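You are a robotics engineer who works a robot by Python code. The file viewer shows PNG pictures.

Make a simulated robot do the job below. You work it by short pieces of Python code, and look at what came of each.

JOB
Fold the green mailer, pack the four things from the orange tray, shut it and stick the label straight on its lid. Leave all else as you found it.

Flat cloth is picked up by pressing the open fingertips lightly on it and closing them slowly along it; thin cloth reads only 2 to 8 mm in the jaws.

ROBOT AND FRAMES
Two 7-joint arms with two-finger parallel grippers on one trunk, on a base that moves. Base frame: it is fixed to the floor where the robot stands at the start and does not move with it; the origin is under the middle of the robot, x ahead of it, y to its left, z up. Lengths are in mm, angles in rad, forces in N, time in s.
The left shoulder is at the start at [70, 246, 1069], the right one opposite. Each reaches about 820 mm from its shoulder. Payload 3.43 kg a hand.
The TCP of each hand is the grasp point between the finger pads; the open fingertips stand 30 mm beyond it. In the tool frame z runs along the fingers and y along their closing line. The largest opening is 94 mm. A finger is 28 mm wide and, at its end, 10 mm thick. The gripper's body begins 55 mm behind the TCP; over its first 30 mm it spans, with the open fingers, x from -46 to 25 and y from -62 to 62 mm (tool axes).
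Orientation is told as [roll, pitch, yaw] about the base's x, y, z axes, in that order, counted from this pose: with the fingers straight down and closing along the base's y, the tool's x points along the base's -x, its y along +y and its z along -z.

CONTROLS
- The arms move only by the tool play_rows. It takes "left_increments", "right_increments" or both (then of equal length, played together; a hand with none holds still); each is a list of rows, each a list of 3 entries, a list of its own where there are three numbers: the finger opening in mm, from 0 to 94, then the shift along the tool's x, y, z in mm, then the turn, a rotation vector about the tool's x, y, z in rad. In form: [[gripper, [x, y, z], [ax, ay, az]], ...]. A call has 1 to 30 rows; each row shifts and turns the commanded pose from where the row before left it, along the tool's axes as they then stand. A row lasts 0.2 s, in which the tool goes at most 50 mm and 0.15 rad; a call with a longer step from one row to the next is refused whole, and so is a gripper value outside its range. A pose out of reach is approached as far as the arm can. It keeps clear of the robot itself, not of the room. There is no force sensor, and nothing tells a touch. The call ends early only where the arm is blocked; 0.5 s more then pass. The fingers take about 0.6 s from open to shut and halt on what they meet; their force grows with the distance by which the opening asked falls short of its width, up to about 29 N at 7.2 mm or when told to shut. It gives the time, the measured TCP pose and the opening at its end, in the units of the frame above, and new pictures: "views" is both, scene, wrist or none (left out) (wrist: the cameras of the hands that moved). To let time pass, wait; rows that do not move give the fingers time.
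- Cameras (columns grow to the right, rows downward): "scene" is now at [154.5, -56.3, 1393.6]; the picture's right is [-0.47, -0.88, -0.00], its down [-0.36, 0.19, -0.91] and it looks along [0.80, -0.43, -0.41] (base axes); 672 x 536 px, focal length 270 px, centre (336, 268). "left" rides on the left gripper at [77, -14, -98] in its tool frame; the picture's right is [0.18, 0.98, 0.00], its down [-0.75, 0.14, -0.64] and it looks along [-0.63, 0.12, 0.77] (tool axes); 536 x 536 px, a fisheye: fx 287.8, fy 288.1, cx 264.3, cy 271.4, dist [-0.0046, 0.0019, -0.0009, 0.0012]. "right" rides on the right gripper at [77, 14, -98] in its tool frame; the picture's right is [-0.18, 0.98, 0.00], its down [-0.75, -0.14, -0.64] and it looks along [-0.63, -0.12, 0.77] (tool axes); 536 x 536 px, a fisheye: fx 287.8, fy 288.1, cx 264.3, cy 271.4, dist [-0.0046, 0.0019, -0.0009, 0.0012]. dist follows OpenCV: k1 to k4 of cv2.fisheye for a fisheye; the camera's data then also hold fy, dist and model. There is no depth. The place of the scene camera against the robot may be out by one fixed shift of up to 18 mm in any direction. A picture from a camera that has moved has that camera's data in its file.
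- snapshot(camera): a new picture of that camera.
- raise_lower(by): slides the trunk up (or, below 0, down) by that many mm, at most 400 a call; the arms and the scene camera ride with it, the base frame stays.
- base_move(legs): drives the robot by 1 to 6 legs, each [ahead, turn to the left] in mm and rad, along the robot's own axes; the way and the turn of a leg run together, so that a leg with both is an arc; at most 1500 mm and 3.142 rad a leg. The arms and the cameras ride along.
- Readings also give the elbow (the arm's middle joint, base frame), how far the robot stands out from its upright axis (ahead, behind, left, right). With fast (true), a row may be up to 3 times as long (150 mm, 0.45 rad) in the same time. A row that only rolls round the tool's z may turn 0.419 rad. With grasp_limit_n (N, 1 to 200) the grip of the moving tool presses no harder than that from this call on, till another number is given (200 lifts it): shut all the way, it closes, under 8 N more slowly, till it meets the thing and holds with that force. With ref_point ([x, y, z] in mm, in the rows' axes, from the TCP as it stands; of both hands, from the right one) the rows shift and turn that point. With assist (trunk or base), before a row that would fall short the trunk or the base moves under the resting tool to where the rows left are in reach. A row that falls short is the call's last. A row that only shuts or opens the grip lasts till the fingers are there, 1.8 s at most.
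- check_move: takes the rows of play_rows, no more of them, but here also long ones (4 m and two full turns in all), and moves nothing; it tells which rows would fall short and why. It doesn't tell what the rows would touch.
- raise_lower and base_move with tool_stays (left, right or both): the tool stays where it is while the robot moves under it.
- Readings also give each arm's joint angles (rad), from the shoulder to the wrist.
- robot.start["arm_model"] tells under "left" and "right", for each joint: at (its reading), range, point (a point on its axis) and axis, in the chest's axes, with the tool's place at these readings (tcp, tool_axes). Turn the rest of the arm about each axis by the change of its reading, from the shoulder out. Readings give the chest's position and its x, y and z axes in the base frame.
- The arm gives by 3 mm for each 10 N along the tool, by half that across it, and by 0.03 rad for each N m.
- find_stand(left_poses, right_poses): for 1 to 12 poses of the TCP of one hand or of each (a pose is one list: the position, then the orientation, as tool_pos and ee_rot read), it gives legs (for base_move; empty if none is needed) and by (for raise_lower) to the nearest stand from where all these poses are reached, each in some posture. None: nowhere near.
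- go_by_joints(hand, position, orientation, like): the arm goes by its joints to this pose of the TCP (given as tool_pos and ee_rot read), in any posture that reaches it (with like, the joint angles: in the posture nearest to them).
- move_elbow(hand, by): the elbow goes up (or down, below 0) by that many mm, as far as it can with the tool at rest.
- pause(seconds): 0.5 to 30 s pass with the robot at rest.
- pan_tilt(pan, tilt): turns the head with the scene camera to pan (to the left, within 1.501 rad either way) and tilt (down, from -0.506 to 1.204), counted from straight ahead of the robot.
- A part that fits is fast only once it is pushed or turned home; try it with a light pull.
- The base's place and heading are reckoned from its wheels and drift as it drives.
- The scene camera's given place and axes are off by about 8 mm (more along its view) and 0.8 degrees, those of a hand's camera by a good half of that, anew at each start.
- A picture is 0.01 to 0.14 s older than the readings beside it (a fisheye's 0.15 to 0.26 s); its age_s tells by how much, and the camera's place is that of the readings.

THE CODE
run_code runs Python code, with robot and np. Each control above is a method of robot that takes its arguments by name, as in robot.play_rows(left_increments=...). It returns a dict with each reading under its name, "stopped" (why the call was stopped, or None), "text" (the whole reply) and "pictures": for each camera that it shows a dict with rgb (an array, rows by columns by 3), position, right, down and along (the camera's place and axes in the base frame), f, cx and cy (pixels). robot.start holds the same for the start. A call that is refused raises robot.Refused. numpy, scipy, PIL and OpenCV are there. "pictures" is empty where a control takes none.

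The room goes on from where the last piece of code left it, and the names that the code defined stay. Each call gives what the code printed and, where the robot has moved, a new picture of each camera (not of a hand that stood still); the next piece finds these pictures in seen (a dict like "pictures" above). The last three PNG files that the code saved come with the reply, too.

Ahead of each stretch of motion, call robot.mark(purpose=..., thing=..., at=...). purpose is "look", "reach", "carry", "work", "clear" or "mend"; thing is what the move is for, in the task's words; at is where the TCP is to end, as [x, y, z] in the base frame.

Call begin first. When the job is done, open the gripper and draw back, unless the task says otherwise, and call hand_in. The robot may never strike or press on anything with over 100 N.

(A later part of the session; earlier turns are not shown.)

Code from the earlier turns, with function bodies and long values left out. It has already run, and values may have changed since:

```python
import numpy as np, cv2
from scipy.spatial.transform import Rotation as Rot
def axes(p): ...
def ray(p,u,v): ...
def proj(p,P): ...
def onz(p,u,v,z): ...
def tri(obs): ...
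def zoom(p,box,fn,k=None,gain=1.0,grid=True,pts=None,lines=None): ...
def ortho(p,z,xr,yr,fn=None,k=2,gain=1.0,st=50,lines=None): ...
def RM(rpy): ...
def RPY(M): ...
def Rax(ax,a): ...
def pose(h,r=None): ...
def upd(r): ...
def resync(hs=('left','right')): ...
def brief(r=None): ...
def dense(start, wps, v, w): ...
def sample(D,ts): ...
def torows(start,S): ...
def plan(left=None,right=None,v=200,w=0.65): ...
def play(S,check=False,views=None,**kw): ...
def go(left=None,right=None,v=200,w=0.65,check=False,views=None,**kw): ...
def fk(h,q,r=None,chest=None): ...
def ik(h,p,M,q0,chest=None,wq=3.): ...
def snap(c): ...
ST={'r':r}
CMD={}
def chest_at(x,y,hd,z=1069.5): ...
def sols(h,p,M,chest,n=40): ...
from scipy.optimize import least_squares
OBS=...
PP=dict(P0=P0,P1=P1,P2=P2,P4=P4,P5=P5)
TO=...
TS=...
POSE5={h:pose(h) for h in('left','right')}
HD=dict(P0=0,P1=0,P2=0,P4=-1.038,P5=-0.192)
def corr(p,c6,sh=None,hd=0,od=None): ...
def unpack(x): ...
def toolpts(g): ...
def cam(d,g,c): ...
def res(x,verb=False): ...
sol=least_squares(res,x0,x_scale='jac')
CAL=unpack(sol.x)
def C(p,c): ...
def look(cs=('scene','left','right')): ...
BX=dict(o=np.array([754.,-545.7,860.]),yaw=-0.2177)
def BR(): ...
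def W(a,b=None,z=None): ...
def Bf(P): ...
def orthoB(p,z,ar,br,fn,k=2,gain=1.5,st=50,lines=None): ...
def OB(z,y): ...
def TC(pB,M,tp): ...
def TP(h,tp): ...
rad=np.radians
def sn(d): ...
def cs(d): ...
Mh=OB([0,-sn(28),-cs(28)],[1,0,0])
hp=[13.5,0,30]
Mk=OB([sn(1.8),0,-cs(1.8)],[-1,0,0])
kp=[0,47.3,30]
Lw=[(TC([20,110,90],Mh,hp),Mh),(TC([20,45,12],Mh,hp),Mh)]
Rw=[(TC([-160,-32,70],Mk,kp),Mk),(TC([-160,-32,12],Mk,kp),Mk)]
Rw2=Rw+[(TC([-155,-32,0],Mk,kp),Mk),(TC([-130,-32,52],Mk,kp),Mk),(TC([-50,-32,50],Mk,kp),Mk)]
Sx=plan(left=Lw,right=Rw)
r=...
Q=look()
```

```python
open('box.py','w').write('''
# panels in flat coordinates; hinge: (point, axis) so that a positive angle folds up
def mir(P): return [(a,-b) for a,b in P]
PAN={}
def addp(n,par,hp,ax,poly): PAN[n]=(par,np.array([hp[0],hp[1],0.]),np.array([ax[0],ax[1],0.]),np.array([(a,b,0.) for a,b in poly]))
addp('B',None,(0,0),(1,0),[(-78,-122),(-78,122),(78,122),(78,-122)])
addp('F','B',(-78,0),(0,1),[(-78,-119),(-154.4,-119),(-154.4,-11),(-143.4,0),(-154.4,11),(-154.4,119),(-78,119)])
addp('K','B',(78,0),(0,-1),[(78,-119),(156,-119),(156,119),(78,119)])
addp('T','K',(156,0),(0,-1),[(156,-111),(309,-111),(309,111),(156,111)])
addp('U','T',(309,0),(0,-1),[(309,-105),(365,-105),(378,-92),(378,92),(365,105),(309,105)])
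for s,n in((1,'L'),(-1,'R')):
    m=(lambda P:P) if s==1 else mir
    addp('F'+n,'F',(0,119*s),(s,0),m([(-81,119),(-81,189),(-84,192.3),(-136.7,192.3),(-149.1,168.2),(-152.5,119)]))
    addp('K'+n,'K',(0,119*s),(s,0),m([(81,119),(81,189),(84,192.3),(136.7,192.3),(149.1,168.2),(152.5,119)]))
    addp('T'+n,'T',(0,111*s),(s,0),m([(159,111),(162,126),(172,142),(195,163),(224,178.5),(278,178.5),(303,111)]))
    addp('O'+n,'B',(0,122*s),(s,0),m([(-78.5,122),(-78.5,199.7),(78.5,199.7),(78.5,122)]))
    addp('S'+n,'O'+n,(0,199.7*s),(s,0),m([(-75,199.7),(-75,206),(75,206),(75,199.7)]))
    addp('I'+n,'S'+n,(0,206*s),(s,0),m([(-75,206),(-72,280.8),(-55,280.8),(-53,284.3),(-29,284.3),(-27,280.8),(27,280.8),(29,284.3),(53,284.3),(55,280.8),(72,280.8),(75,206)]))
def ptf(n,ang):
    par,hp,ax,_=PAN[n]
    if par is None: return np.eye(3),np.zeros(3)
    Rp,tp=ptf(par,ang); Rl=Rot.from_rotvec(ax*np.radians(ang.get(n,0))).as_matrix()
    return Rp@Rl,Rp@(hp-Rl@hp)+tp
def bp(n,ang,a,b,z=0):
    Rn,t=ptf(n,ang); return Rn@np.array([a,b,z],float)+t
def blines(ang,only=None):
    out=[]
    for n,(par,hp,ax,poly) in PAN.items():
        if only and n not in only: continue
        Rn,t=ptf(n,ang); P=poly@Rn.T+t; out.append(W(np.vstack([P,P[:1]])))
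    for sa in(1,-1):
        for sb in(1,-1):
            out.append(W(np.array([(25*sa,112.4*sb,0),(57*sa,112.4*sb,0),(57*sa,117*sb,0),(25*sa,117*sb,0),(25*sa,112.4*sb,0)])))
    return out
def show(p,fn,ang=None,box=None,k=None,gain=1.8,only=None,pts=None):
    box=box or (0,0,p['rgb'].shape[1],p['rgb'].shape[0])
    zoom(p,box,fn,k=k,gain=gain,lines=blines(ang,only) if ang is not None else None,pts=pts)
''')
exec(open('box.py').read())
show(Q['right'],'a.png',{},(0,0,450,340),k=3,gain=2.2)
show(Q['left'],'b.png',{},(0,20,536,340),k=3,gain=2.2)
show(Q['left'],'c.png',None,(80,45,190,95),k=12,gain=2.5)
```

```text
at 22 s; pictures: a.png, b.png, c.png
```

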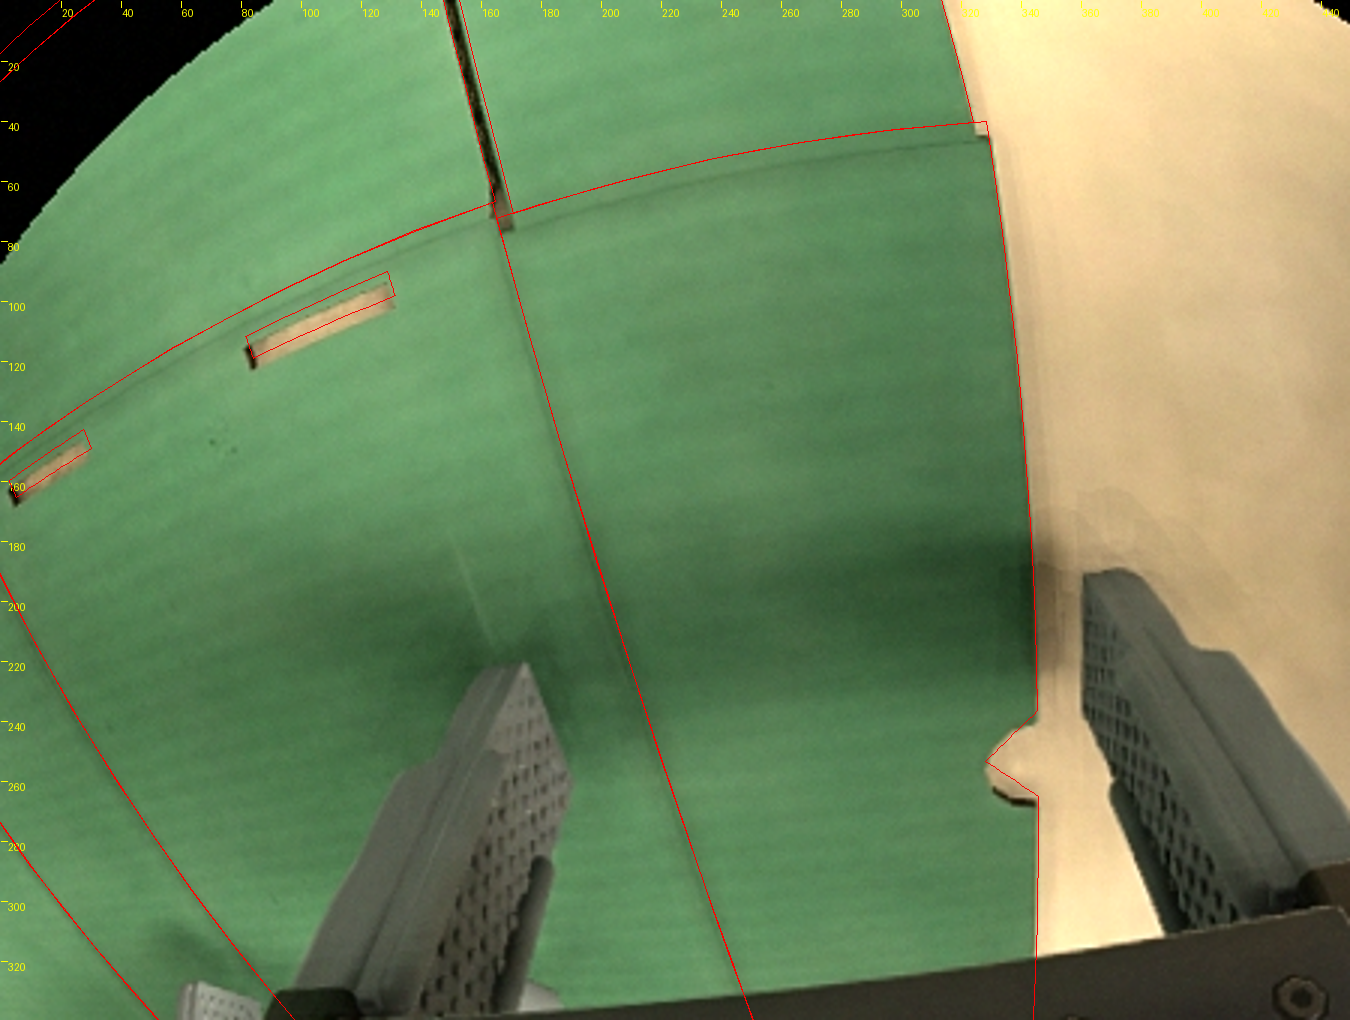

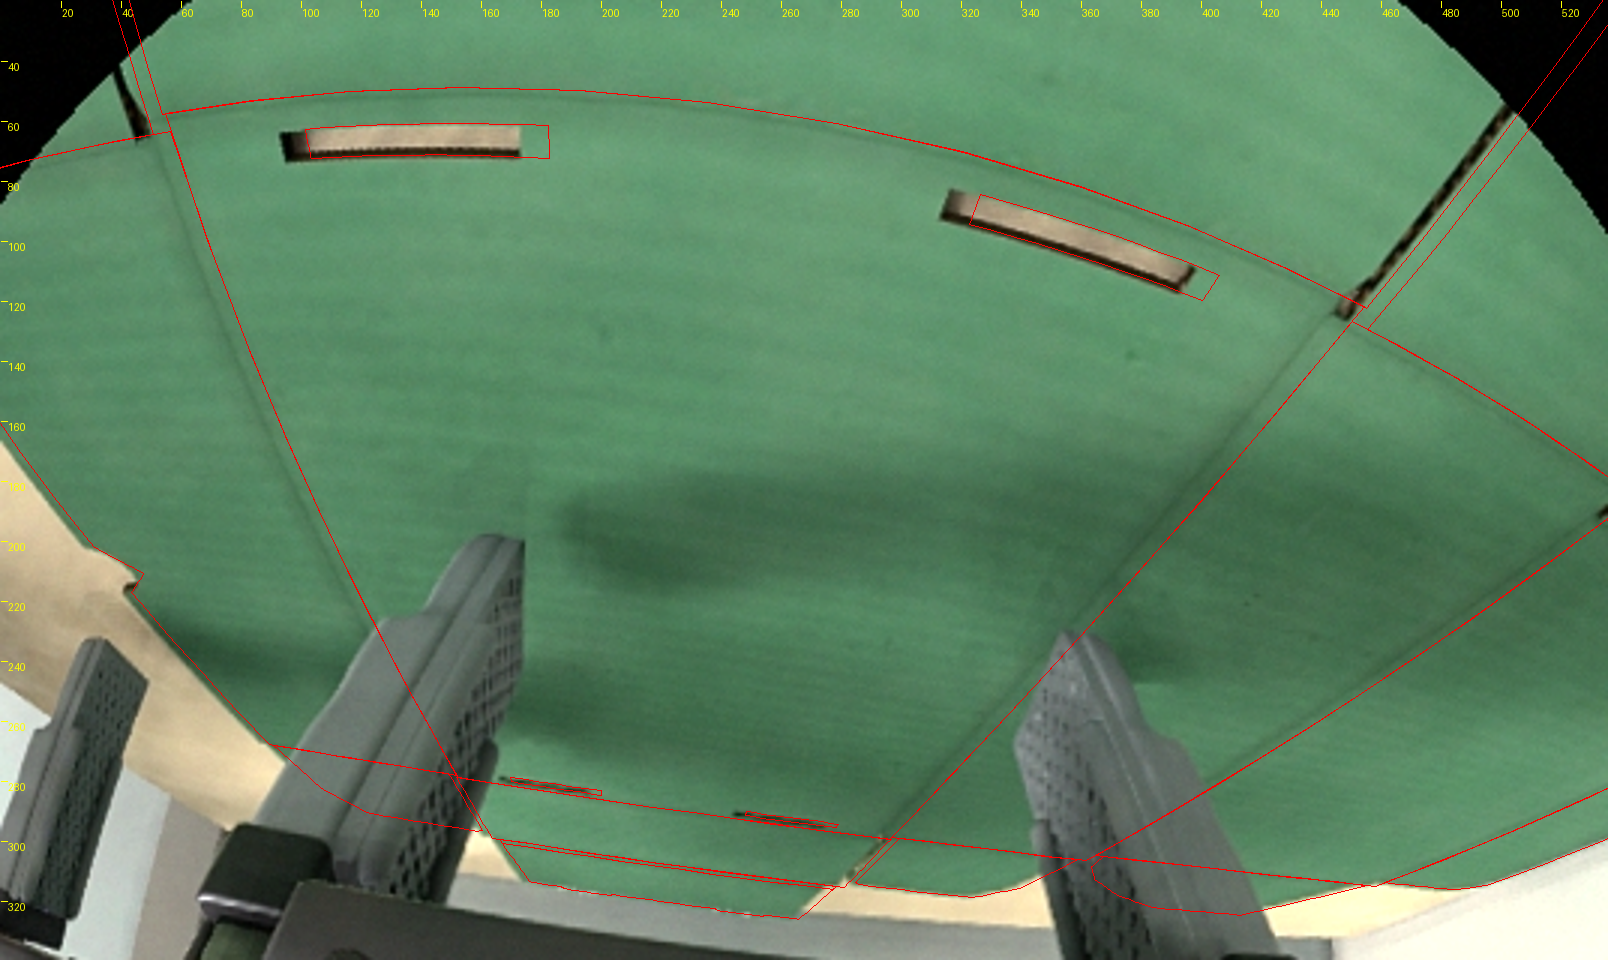

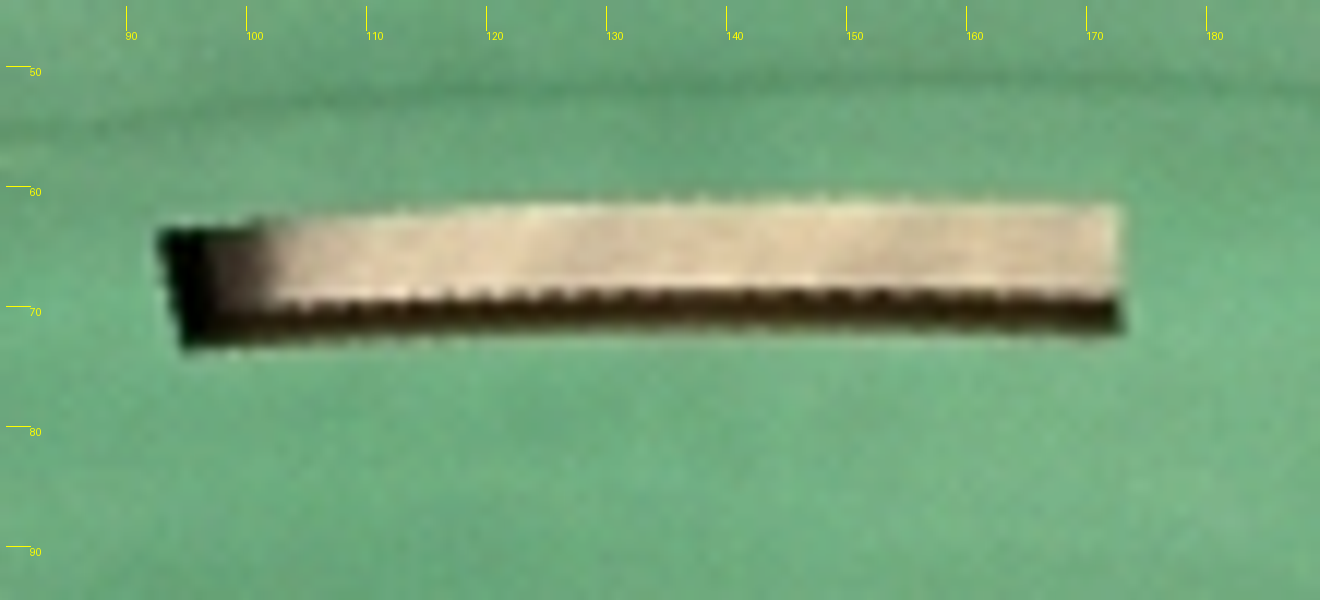

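```python
def pnp(p,pairs,verb=True):
    B=np.array([list(a)+[0]*(3-len(a)) for a,_ in pairs],float); uv=np.array([b for _,b in pairs],float)
    def f(x): return np.r_[(proj(p,W(B@Rot.from_rotvec(x[3:]).as_matrix().T+x[:3]))-uv).ravel(),x[3:5]/0.01]
    s=least_squares(f,np.zeros(6),x_scale='jac')
    if verb: print('rms',np.sqrt((s.fun[:-2]**2).mean()),'shift',s.x[:3],'rot deg',np.degrees(s.x[3:]))
    return s.x
def inB(x,PB): return (np.array(PB)-x[:3])@Rot.from_rotvec(x[3:]).as_matrix()
xr=pnp(Q['right'],[((-154.4,-119),(329.5,45.5)),((-154.4,-11),(344.8,240.8)),((-154.4,11),(345.2,268.2)),((-78,-119),(165.8,77.2)),((-57,-117),(129.2,93.8)),((-57,-112.4),(131.2,102.2)),((-25,-117),(80.5,114.8)),((-25,-112.4),(83.2,122.8)),((57,-112.4),(4.5,168.2)),((25,-112.4),(30.2,152.2))])
print('right hook tip',inB(xr,TP('right',kp)),'other',inB(xr,TP('right',[0,-47.3,30])))
xl=pnp(Q['left'],[((-57,117),(92.7,63.6)),((-57,112.4),(94.6,73.6)),((-25,117),(173,61.4)),((-25,112.4),(173.2,72.2)),((25,117),(315.8,82.5)),((25,112.4),(312.5,91.8)),((57,117),(398.5,108.2)),((57,112.4),(393.2,117.5)),((78,119),(444.5,123.8)),((-78,119),(50.2,66.2)),((-72,-280.8),(174.5,313.2)),((72,-280.8),(265.2,325.2))])
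print('left tips',inB(xl,TP('left',[13.5,47,30])),inB(xl,TP('left',[13.5,-47,30])))
for z in(-1.5,-2,-2.5,-3): print(z,proj(Q['left'],W(-41,112.4,z))-proj(Q['left'],W(-41,112.4,0)),proj(Q['right'],W(-152,10.5,z))-proj(Q['right'],W(-152,10.5,0)))
```

```text
rms 0.3766821021977021 shift [0.55 1.88 0.92] rot deg [-0.21 -0.16 -0.27]
right hook tip [-161.99  -35.29   12.12] other [-67.43 -35.06  15.07]
rms 0.44913811845386115 shift [-3.15 -0.04  0.08] rot deg [ 0.11 -0.12  0.23]
left tips [70.27 45.76 11.54] [-23.73  46.    11.57]
-1.5 [ 1.53 -1.92] [-0.4  -1.47]
-2 [ 2.03 -2.55] [-0.54 -1.96]
-2.5 [ 2.53 -3.18] [-0.67 -2.44]
-3 [ 3.03 -3.8 ] [-0.81 -2.93]
at 22 s; pictures: none, as the robot has not moved
```

```python
Mk=OB([sn(2.2),0,-cs(2.2)],[-1,0,0])
robot.mark(purpose='work',thing='green mailer, front wall',at=[float(v) for v in TC([-157,-32,-3],Mk,kp)])
r=go(left=[(TC([18,45,-3.2],Mh,hp),Mh)],right=[(TC([-156.5,-32,-3.4],Mk,kp),Mk)],v=30)
Q=look()
print(TP('left',hp),TP('right',kp))
show(Q['right'],'a.png',{},(0,0,450,340),k=3,gain=2.2)
show(Q['left'],'b.png',{},(0,20,536,340),k=3,gain=2.2)
```

```text
t 23.3 stopped None base [254.0, -361.9, -0.192] chest z 1069.8
  left [ 783.3 -503.6  896.1] [0.001, -0.493, -1.789] gap 93.8 err [1.  0.8 6.5] [-0.  0. -0.] elb [648.1, -137.3, 1158.1] q [1.934, 0.274, 1.051, 1.401, -0.487, -1.021, -0.548]
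  right [ 639.3 -554.3  893. ] [-0.034, 0.0, 1.351] gap 93.7 err [-0.5 -0.4  4.6] [ 0.  0. -0.] elb [432.5, -704.5, 1301.4] q [2.609, 0.239, 0.539, 2.103, -0.468, -0.888, -0.389]
[18.84 45.83  3.28] [-157.09  -32.37    1.41]
at 23 s; pictures: scene, right, left, a.png, b.png
```

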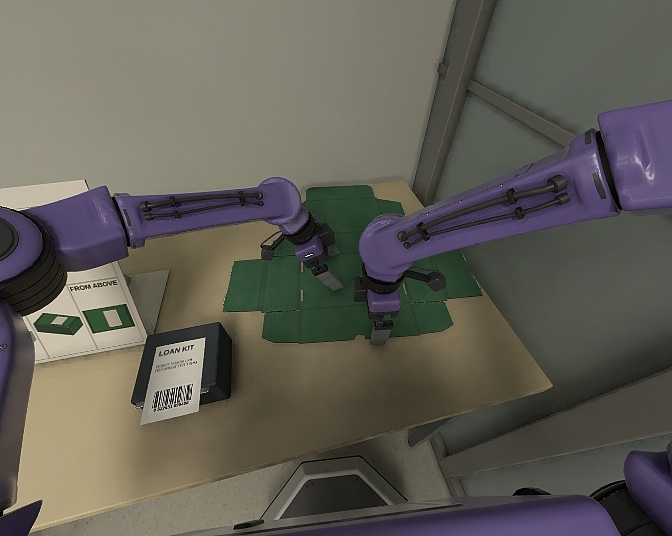

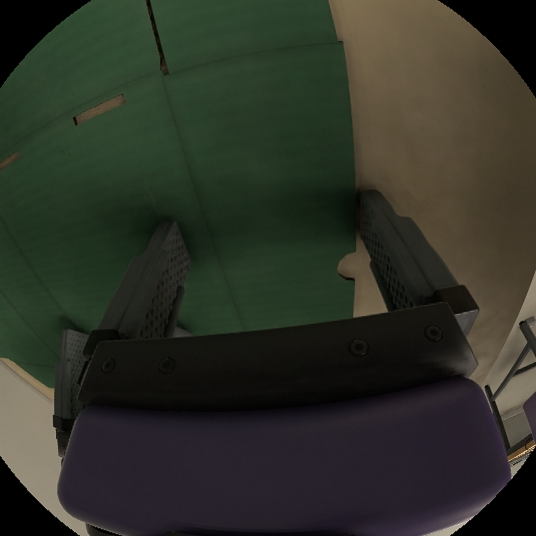

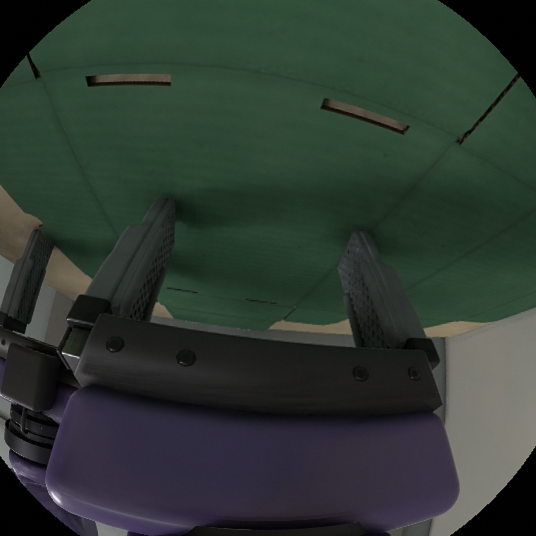

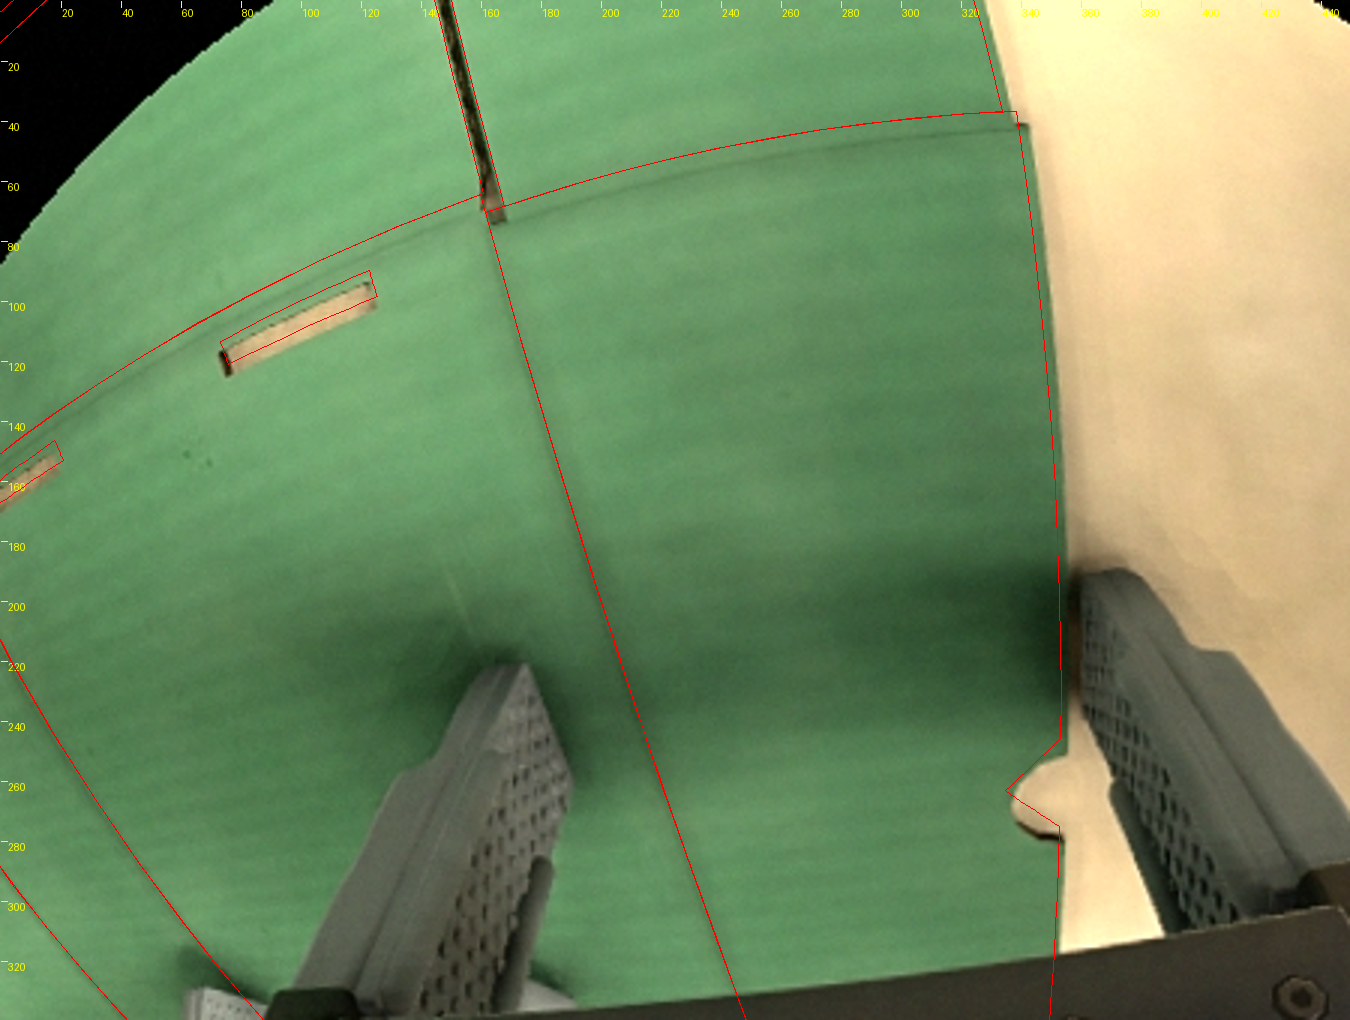

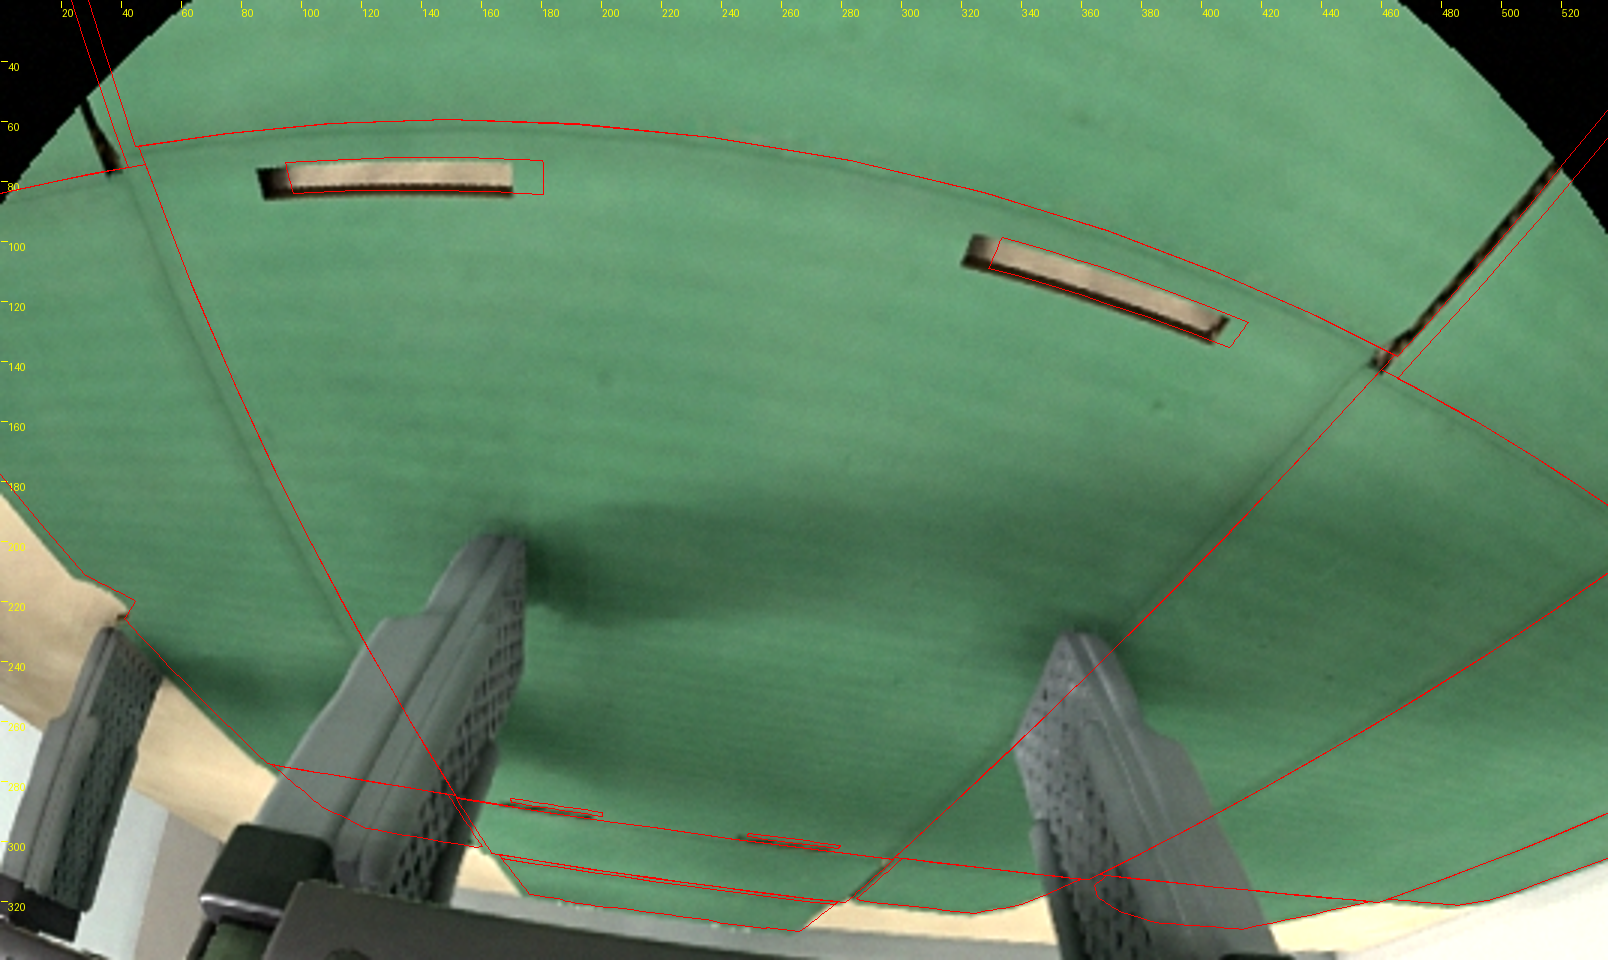

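```python
def uncorr(p,c):
    c6=CAL[c]; A=Rot.from_rotvec(c6[3:6]).as_matrix().T@axes(p); q=dict(p); q['position']=np.array(p['position'])-A.T@c6[:3]; q['right'],q['down'],q['along']=A; return q
PP['P7']={c:uncorr(Q[c],c) for c in('left','right')}; HD['P7']=-0.192
POSE7={h:pose(h) for h in('left','right')}
OBS['P7','right']=dict(FwR=(342.5,40.5),nR=(355.2,250.8),nL=(354.2,279.5),e1=(162.5,74.5),r1=(122.8,93.2),r2=(124.8,101.8),r3=(72.2,116.5),r4=(75.2,125.2),sRf=(98.6,108.6))
OBS['P7','left']=dict(sLf=(128.3,79.6),sLb=(365.2,114.5),l1=(84.8,75.8),l2=(87.5,86.2),l3=(170.5,73.8),l4=(170.5,85.2),l5=(323.8,97.5),l6=(319.8,107.8),l7=(409.2,125.2),l8=(403.2,134.5),SiRf=(175.5,317.8),SiRb=(265.2,329.5))
# symmetric flat model: name -> (sign a, name a, sign b, name b)
DIM=dict(Fa=154.4,Fb=119,e1a=149.1,e1b=168.2,e2a=136.7,e2b=192.3,soa=78.5,sob=199.7,sia=72,sib=280.8,s0=25,s1=57,t0=112.4,t1=117,nb=11,ha=78)
def mp(n,D):
    sm=(D['s0']+D['s1'])/2; tm=(D['t0']+D['t1'])/2
    T=dict(FwL=(-D['Fa'],D['Fb']),FwR=(-D['Fa'],-D['Fb']),EfL1=(-D['e1a'],D['e1b']),EfR1=(-D['e1a'],-D['e1b']),EfL2=(-D['e2a'],D['e2b']),EfR2=(-D['e2a'],-D['e2b']),EbL2=(D['e2a'],D['e2b']),EbR2=(D['e2a'],-D['e2b']),
     SoLf=(-D['soa'],D['sob']),SoRf=(-D['soa'],-D['sob']),SiLf=(-D['sia'],D['sib']),SiLb=(D['sia'],D['sib']),SiRf=(-D['sia'],-D['sib']),SiRb=(D['sia'],-D['sib']),sLf=(-sm,tm),sLb=(sm,tm),sRf=(-sm,-tm),sRb=(sm,-tm),nL=(-D['Fa'],D['nb']),nR=(-D['Fa'],-D['nb']),
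     e1=(-D['ha'],-D['Fb']),r1=(-D['s1'],-D['t1']),r2=(-D['s1'],-D['t0']),r3=(-D['s0'],-D['t1']),r4=(-D['s0'],-D['t0']),l1=(-D['s1'],D['t1']),l2=(-D['s1'],D['t0']),l3=(-D['s0'],D['t1']),l4=(-D['s0'],D['t0']),l5=(D['s0'],D['t1']),l6=(D['s0'],D['t0']),l7=(D['s1'],D['t1']),l8=(D['s1'],D['t0']))
    return T.get(n)
free=['TL1','TL2','lfl','lfr','lnl','lnr']; keys=list(OBS); nk=len(keys)
def unpack2(x):
    d=dict(left=x[0:6],right=x[6:12],scene=x[12:18],sh=x[18:21],od={'P0':x[21:24],'P2':x[21:24],'P4':x[24:27],'P5':None,'P7':None},g=x[27:34],box=x[34:38])
    d['D']=dict(zip(DIM,x[38:54])); d['X']={n:x[54+3*i:57+3*i] for i,n in enumerate(free)}; d['nz']=x[72:].reshape(nk,6); return d
def res2(x,verb=False,touch=True):
    d=unpack2(x); out=[]; Z=Rax([0,0,1],d['box'][3])
    for i,((g,c),o) in enumerate(OBS.items()):
        p=corr(cam(d,g,c),d['nz'][i]); P=np.array([d['X'][n] if n in free else Z@np.r_[mp(n,d['D']),0]+d['box'][:3] for n in o])
        e=proj(p,P)-np.array(list(o.values())); out.append(e.ravel()/0.5)
        if verb: print(g,c,np.round(np.sqrt((e**2).mean()),2),d['nz'][i][:3],d['nz'][i][3:]*1000)
    tp=toolpts(d['g'])
    for h in TO:
        p,M=POSE5[h]
        for c,o in((h,TO[h]),('scene',TS[h])):
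            e=proj(cam(d,'P5',c),np.array([p+M@np.array(tp[n]) for n in o]))-np.array(list(o.values())); out.append(e.ravel()/(0.8 if c==h else 1.2))
    p,M=POSE7['right']; e=proj(corr(cam(d,'P7','left'),d['nz'][keys.index(('P7','left'))]),np.array([p+M@np.array(tp[n]) for n in('t2','t1')]))-np.array([(36.5,228.2),(53.8,246.2)]); out.append(e.ravel()/2)
    if verb: print('cross',e)
    out+= [d['left']/[3,3,3,.006,.006,.006],d['right']/[3,3,3,.006,.006,.006],d['scene']/[5,5,8,.01,.01,.01],d['sh']/9,x[21:27]/[8,8,.015,5,5,.01],[(d['g'][0]-13.5)/1,(d['g'][5]-47)/2,(d['g'][6]-30)/1],(d['nz']/[.8,.8,.8,.0015,.0015,.0015]).ravel()]
    zl=(POSE7['left'][0]+POSE7['left'][1]@np.array([d['g'][0],0,d['g'][6]]))[2]-d['box'][2]; zr=(POSE7['right'][0]+POSE7['right'][1]@np.array([0,47.3,d['g'][6]]))[2]-d['box'][2]+2.6
    if verb: print('touch heights',zl,zr)
    if touch: out.append([zl/0.7,zr/0.7])
    return np.concatenate(out)
x0=np.r_[sol.x[:34],BX['o'],BX['yaw'],list(DIM.values()),np.concatenate([CAL['X'][n] for n in free]),np.zeros(6*nk)]
for touch in(False,True):
    s2=least_squares(res2,x0,x_scale='jac',kwargs=dict(touch=touch)); print('cost',s2.cost); res2(s2.x,True); d=unpack2(s2.x)
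    for k in('left','right','scene','sh','g','box'): print(k,[round(float(v),4) for v in d[k]])
    print({k:round(float(v),1) for k,v in d['D'].items()})
```

```text
cost 76.6616272569098
P5 right 0.22 [ 0.31 -0.47 -0.05] [-0.75  0.63 -0.13]
P5 left 0.34 [-0.3  -0.18 -0.76] [-1.15 -0.45  0.76]
P5 scene 0.25 [-0.01 -0.26  0.44] [-0.17  0.46  0.6 ]
P4 left 0.21 [ 0.06  0.24 -0.35] [-0.1  -0.2  -0.13]
P0 scene 0.19 [ 0.11  0.11 -0.08] [ 0.01 -0.51  0.31]
P0 left 0.28 [ 0.43 -0.02 -0.07] [ 0.07 -0.3   0.27]
P0 right 0.11 [ 0.04  0.4  -0.02] [ 0.65 -0.05  0.07]
P2 right 0.32 [-0.17  0.19  0.1 ] [-0.46 -0.31 -0.37]
P2 scene 0.22 [ 0.09  0.31 -0.07] [ 0.81 -0.34 -1.04]
P7 right 0.43 [ 0.17 -0.93  0.63] [-0.06 -0.24  0.18]
P7 left 0.66 [1.39 0.66 0.4 ] [ 1.5   0.49 -1.02]
cross [[ 4.78  2.28]
 [ 1.5  -1.29]]
touch heights 0.9536257816363332 1.7050665075521239
left [-0.857, -4.0615, -3.2792, 0.0015, 0.0011, 0.0035]
right [-4.047, 1.5108, 1.6882, -0.0049, -0.0046, 0.0076]
scene [1.6275, -0.901, -9.8606, 0.0152, 0.0055, -0.0013]
sh [1.1248, -4.1724, -5.2401]
g [13.599, 24.082, -63.7777, 39.3443, 21.6025, 48.037, 30.1814]
box [753.181, -545.3356, 862.123, -0.2161]
{'Fa': 153.9, 'Fb': 118.4, 'e1a': 148.5, 'e1b': 167.1, 'e2a': 136.1, 'e2b': 191.1, 'soa': 78.6, 'sob': 198.3, 'sia': 71.7, 'sib': 279.2, 's0': 24.7, 's1': 56.7, 't0': 112.1, 't1': 116.7, 'nb': 10.8, 'ha': 77.6}
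cost 78.26904646618772
P5 right 0.22 [ 0.37 -0.34 -0.09] [-0.69  0.59 -0.08]
P5 left 0.34 [-0.38 -0.07 -0.76] [-1.06 -0.38  0.86]
P5 scene 0.25 [-0.06 -0.34  0.44] [-0.31  0.56  0.59]
P4 left 0.21 [ 0.06  0.26 -0.36] [-0.06 -0.23 -0.15]
P0 scene 0.19 [ 0.11  0.1  -0.08] [-0.03 -0.48  0.3 ]
P0 left 0.28 [ 0.41 -0.03 -0.11] [ 0.06 -0.23  0.29]
P0 right 0.12 [ 0.11  0.45 -0.02] [ 0.74 -0.18  0.07]
P2 right 0.33 [-0.21  0.21  0.06] [-0.43 -0.2  -0.36]
P2 scene 0.23 [ 0.1   0.31 -0.08] [ 0.83 -0.38 -1.05]
P7 right 0.43 [ 0.25 -0.5   0.68] [ 0.14 -0.29  0.17]
P7 left 0.66 [1.12 1.07 0.54] [ 1.65  0.48 -1.07]
cross [[ 5.09  1.44]
 [ 1.8  -2.03]]
touch heights 0.12107080326109099 0.8560271901256784
left [-0.8884, -4.1305, -3.5944, 0.0014, 0.0009, 0.0037]
right [-4.0718, 1.4415, 1.3798, -0.0048, -0.0048, 0.0078]
scene [1.5316, -0.9533, -9.7908, 0.0153, 0.0056, -0.0011]
sh [1.0531, -4.3409, -5.179]
g [13.6407, 24.1379, -63.8482, 39.4847, 21.6805, 48.2125, 30.4871]
box [752.9963, -545.157, 862.6666, -0.2158]
{'Fa': 153.7, 'Fb': 118.4, 'e1a': 148.3, 'e1b': 167.0, 'e2a': 135.9, 'e2b': 191.0, 'soa': 78.5, 'sob': 198.2, 'sia': 71.7, 'sib': 278.9, 's0': 24.6, 's1': 56.6, 't0': 112.0, 't1': 116.7, 'nb': 10.8, 'ha': 77.5}
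at 23 s; pictures: none, as the robot has not moved
```

```python
CAL=d; BX=dict(o=np.array(d['box'][:3]),yaw=d['box'][3])
for n in PAN: PAN[n]=(PAN[n][0],PAN[n][1]*0.9945,PAN[n][2],PAN[n][3]*0.9945)
kp=[0,48,30.4]; hp=[13.6,0,30.4]
print('cmd',Bf(CMD['right'][0]+CMD['right'][1]@kp),'meas',TP('right',kp))
c=Bf(CMD['right'][0]+CMD['right'][1]@kp)
r=go(right=[(TC(c+[0,0,2.5],Mk,kp),Mk),(TC(c+[4.5,0,2.5],Mk,kp),Mk)],v=15)
print(TP('left',hp),TP('right',kp))
Q=look()
show(Q['right'],'a.png',None,(300,150,420,300),gain=2.5)
show(Q['left'],'b.png',None,(0,190,100,290),gain=2.5)
```

```text
cmd [-155.45  -32.71   -6.49] meas [-156.04  -33.08   -1.68]
t 24.3 stopped None base [254.0, -361.9, -0.192] chest z 1069.4
  left [ 783.3 -503.6  896. ] [0.001, -0.492, -1.788] gap 93.8 err [1.  0.8 6.4] [-0. -0.  0.] elb [648.1, -137.3, 1158.1] q [1.936, 0.274, 1.051, 1.4, -0.487, -1.021, -0.548]
  right [ 640.8 -554.5  891.2] [-0.032, 0.0, 1.353] gap 93.8 err [-3.4  0.4  0.3] [ 0.    0.01 -0.  ] elb [431.0, -702.8, 1300.4] q [2.604, 0.237, 0.541, 2.091, -0.463, -0.895, -0.393]
[20.73 44.71  0.11] [-154.6   -33.05   -3.39]
at 24 s; pictures: scene, a.png, b.png
```

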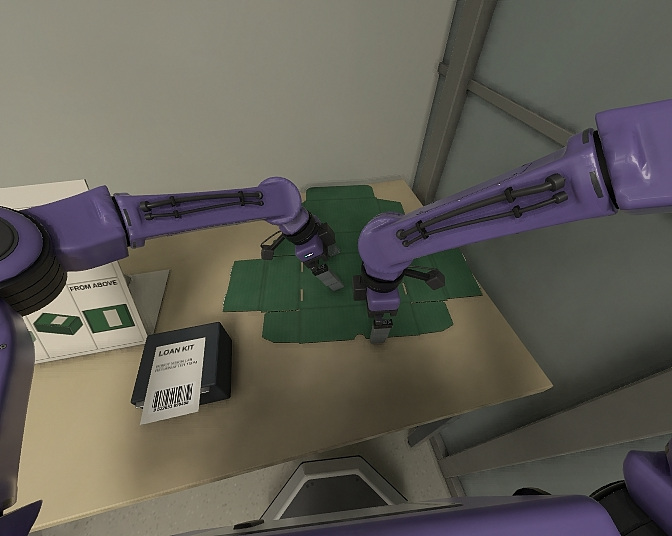

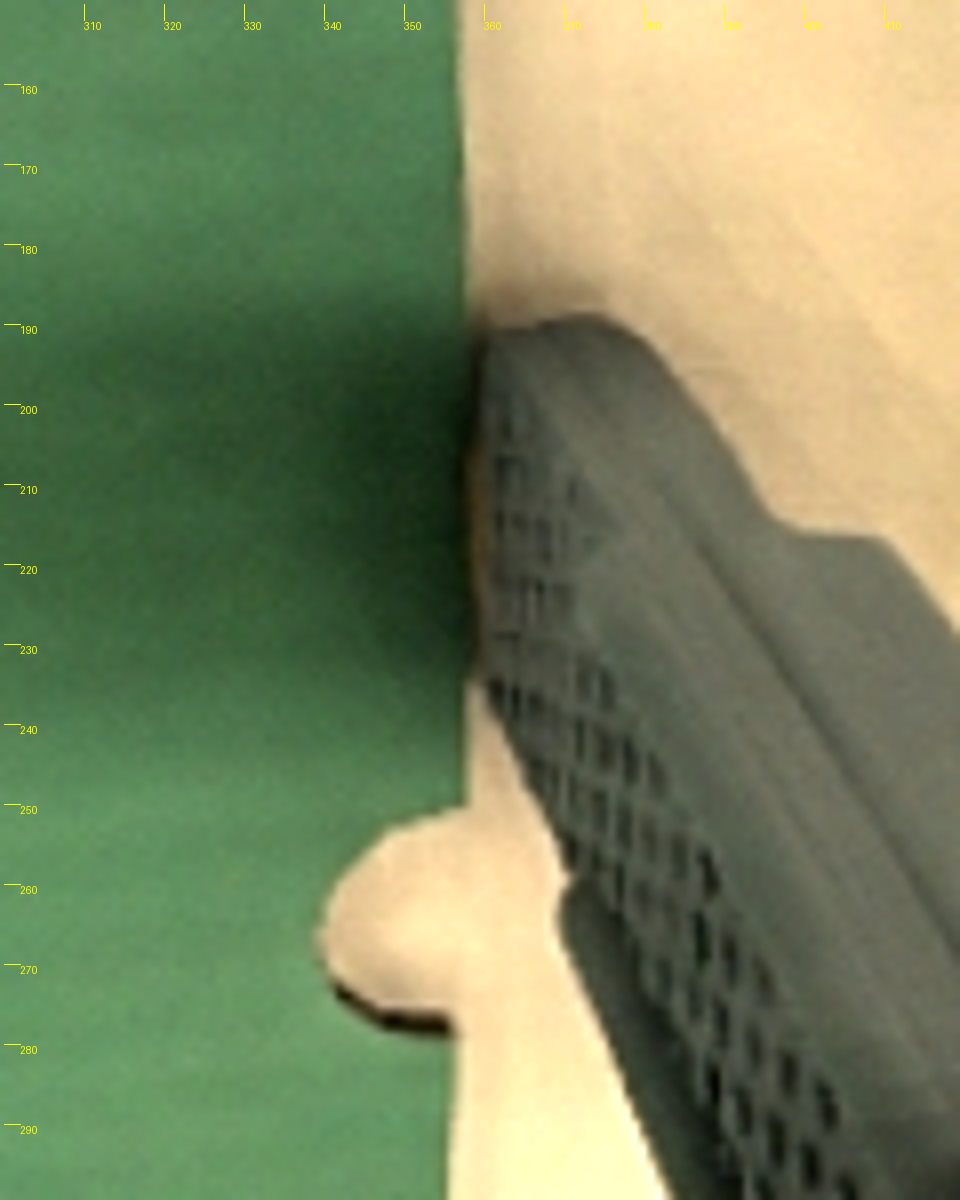

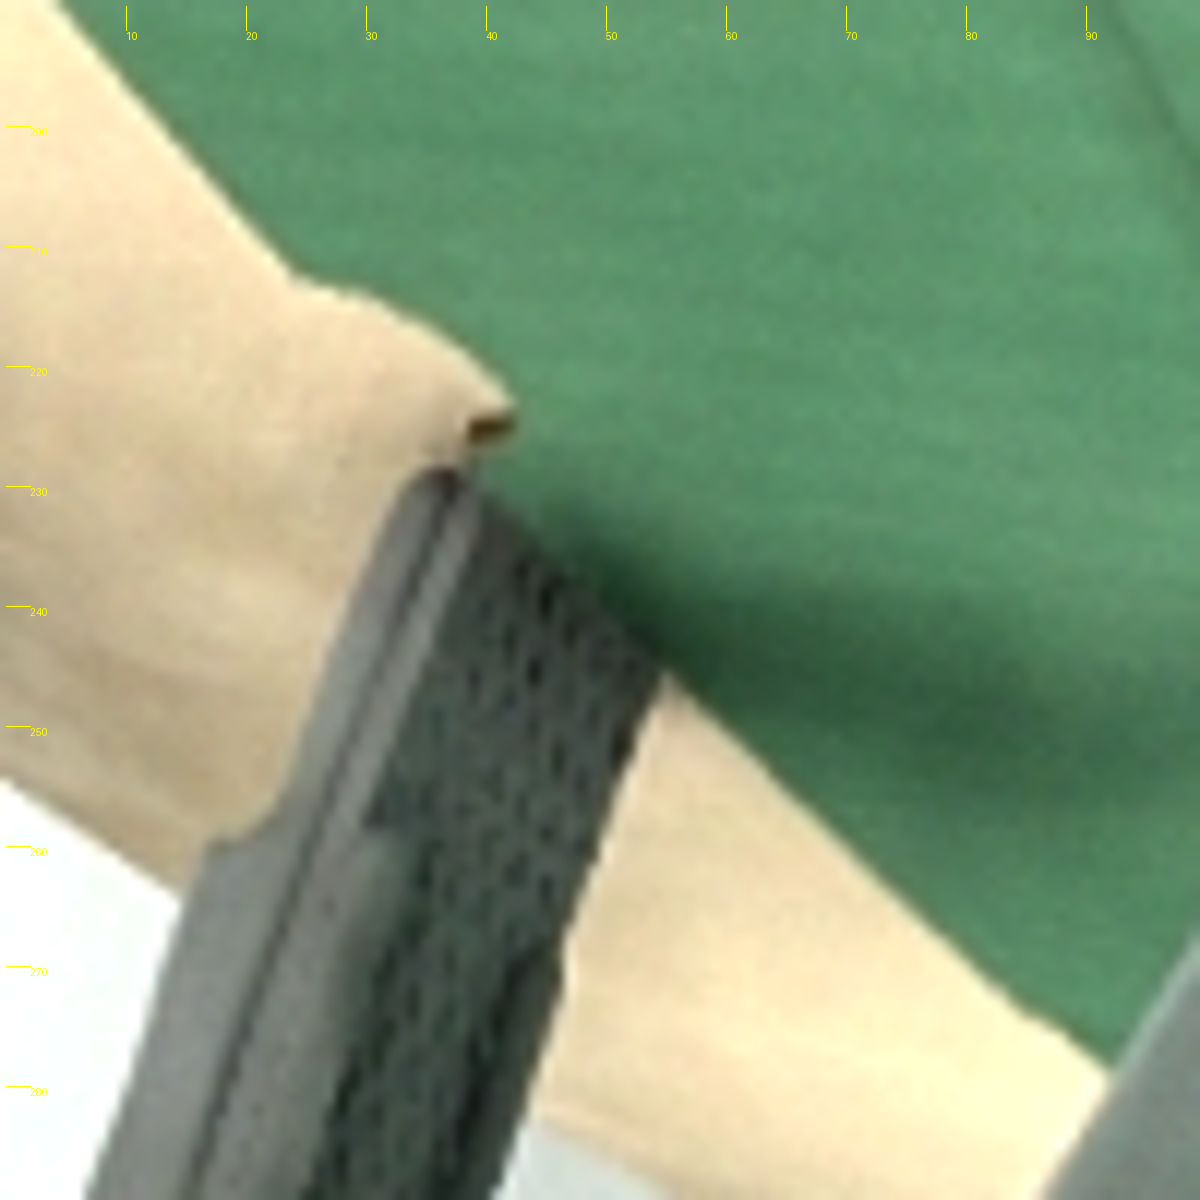

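```python
def arcF(th): 
    Rr=76.2-(3.8+th*0.06); return [-77.5-Rr*cs(th),-32.7,-3.8+Rr*sn(th)]
r=go(right=[(TC(arcF(t),Mk,kp),Mk) for t in range(0,36,5)],v=35)
print(TP('left',hp),TP('right',kp))
Q=look()
show(Q['right'],'a.png',{'F':35},(0,0,536,400),k=2,gain=2.2,only=['B','F','FR','FL'])
show(Q['left'],'b.png',{'F':35},(0,20,300,340),k=4,gain=2.2,only=['B','F','FR','FL'])
```

```text
t 27.0 stopped None base [254.0, -361.9, -0.192] chest z 1069.4
  left [ 783.1 -503.7  896. ] [0.0, -0.493, -1.785] gap 93.3 err [0.8 0.7 6.4] [-0.  0.  0.] elb [645.8, -135.7, 1161.1] q [1.937, 0.274, 1.049, 1.405, -0.487, -1.019, -0.543]
  right [ 658.4 -557.5  931.7] [-0.04, 0.0, 1.351] gap 93.8 err [-1.3  0.8  0.3] [-0. -0. -0.] elb [419.7, -707.0, 1306.9] q [2.649, 0.271, 0.567, 2.018, -0.372, -1.033, -0.414]
[20.53 44.53  0.12] [-136.51  -32.12   36.74]
at 27 s; pictures: scene, right, a.png, b.png
```

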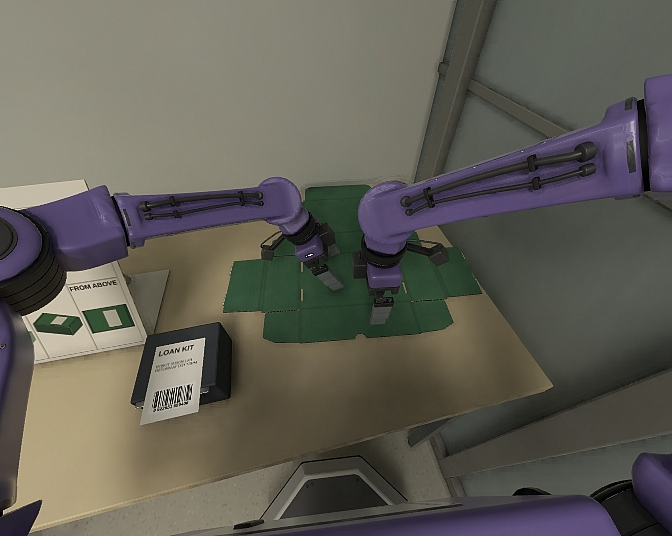

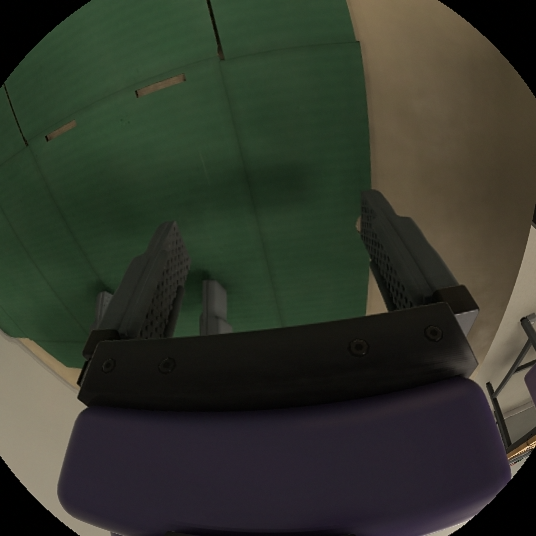

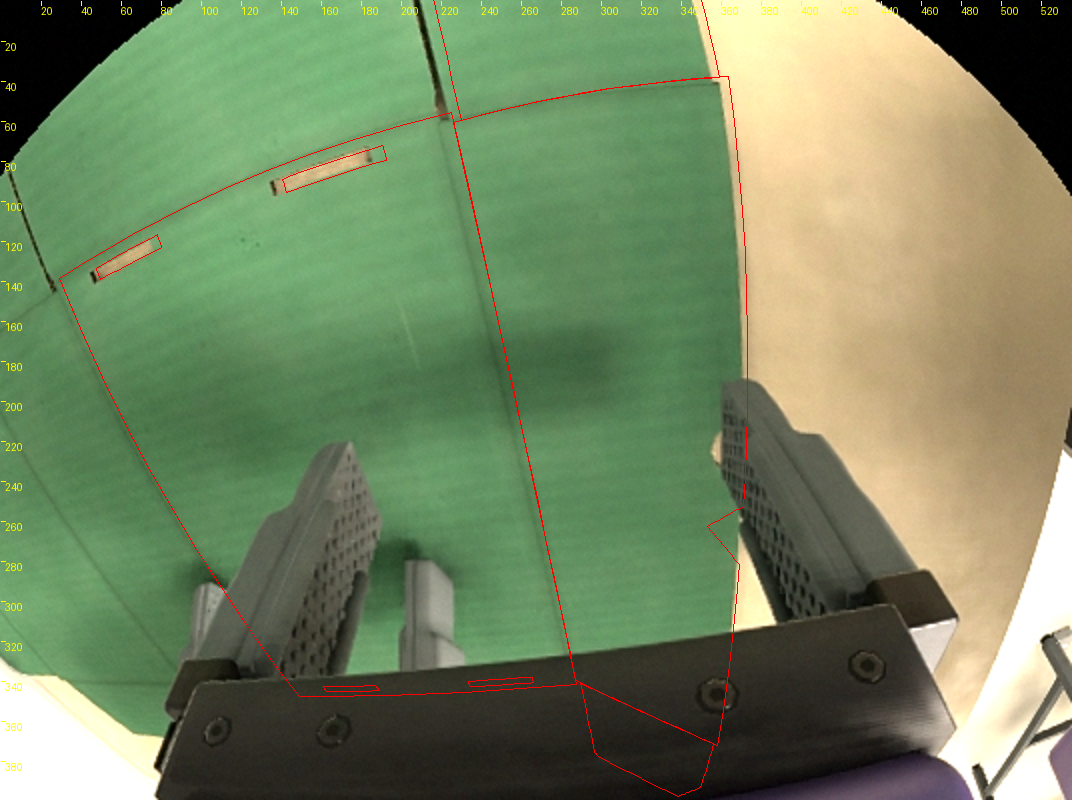

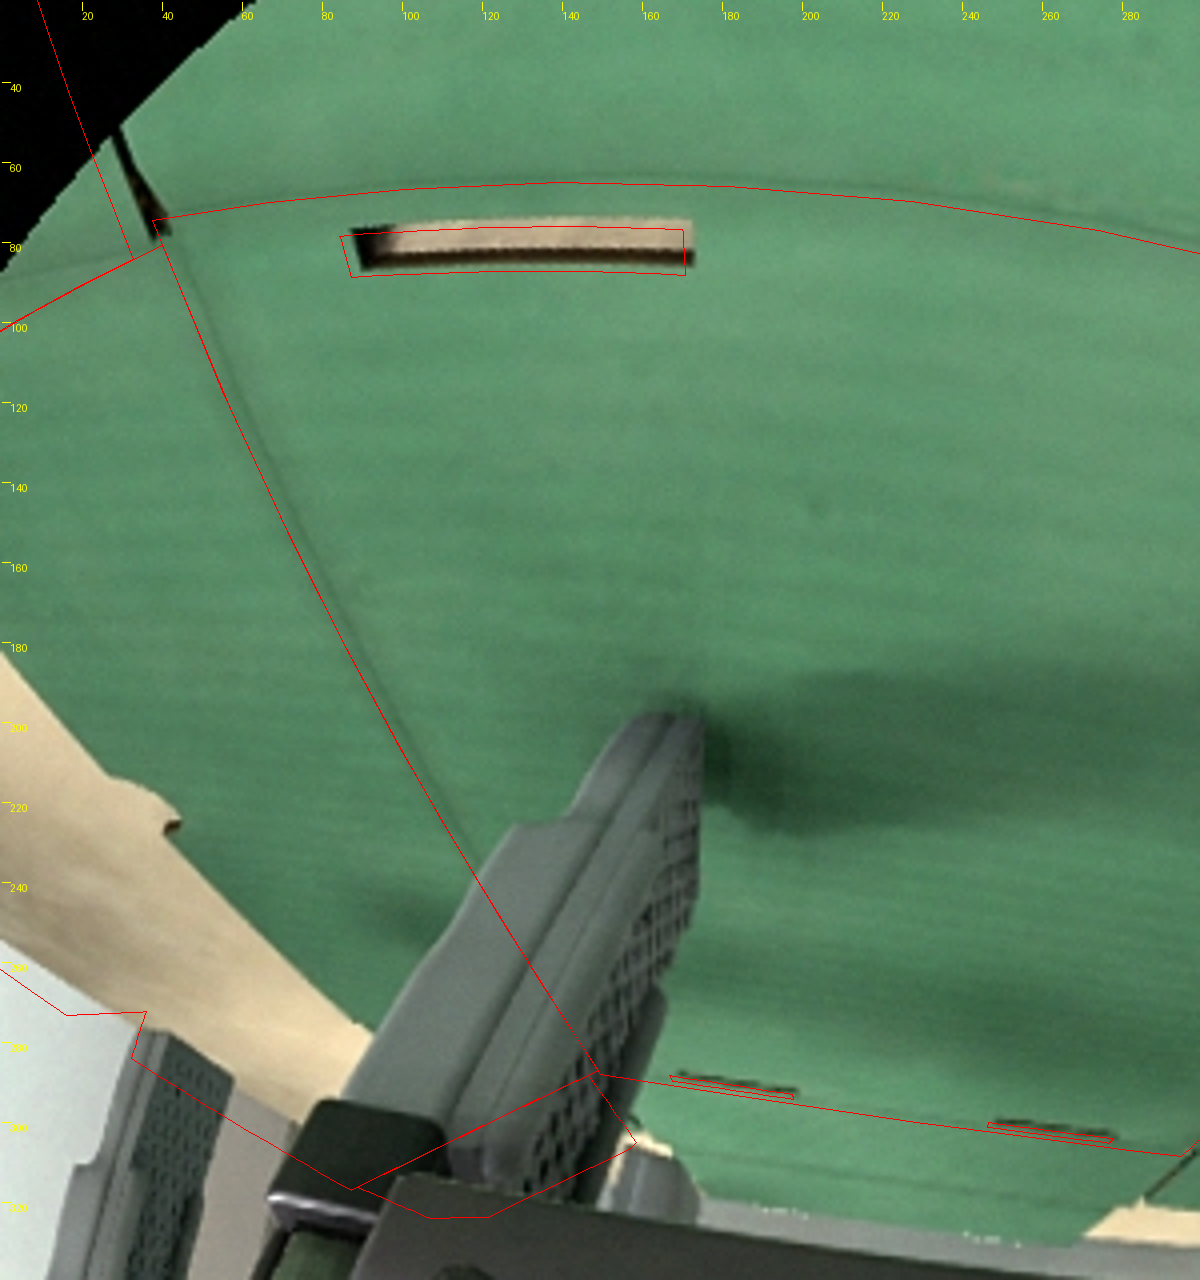

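```python
robot.mark(purpose='mend',thing='green mailer, front wall',at=[float(v) for v in TC([-152,-32.7,2],Mk,kp)])
r=go(right=[(TC([-158,-32.7,10],Mk,kp),Mk,94,80),(TC([-158,-32.7,-3.8],Mk,kp),Mk,94,40),(TC([-151.5,-32.7,-3.8],Mk,kp),Mk,94,15)])
print(TP('right',kp)); Qa=look(('right','left'))
show(Qa['right'],'a.png',None,(300,150,420,300),gain=2.5)
show(Qa['left'],'b.png',None,(0,190,100,290),gain=2.5)
```

```text
t 28.9 stopped None base [254.0, -361.9, -0.192] chest z 1069.4
  left [ 783.  -503.7  896. ] [0.0, -0.493, -1.785] gap 93.3 err [0.7 0.7 6.4] [-0.  0.  0.] elb [646.8, -135.7, 1160.3] q [1.936, 0.272, 1.049, 1.401, -0.487, -1.019, -0.545]
  right [ 640.  -554.3  891.3] [-0.03, -0.001, 1.348] gap 93.8 err [-3.7  0.5  0.2] [ 0.    0.01 -0.01] elb [432.7, -699.1, 1300.7] q [2.604, 0.232, 0.536, 2.087, -0.452, -0.894, -0.403]
[-155.48  -32.76   -3.19]
at 29 s; pictures: scene, right, a.png, b.png
```

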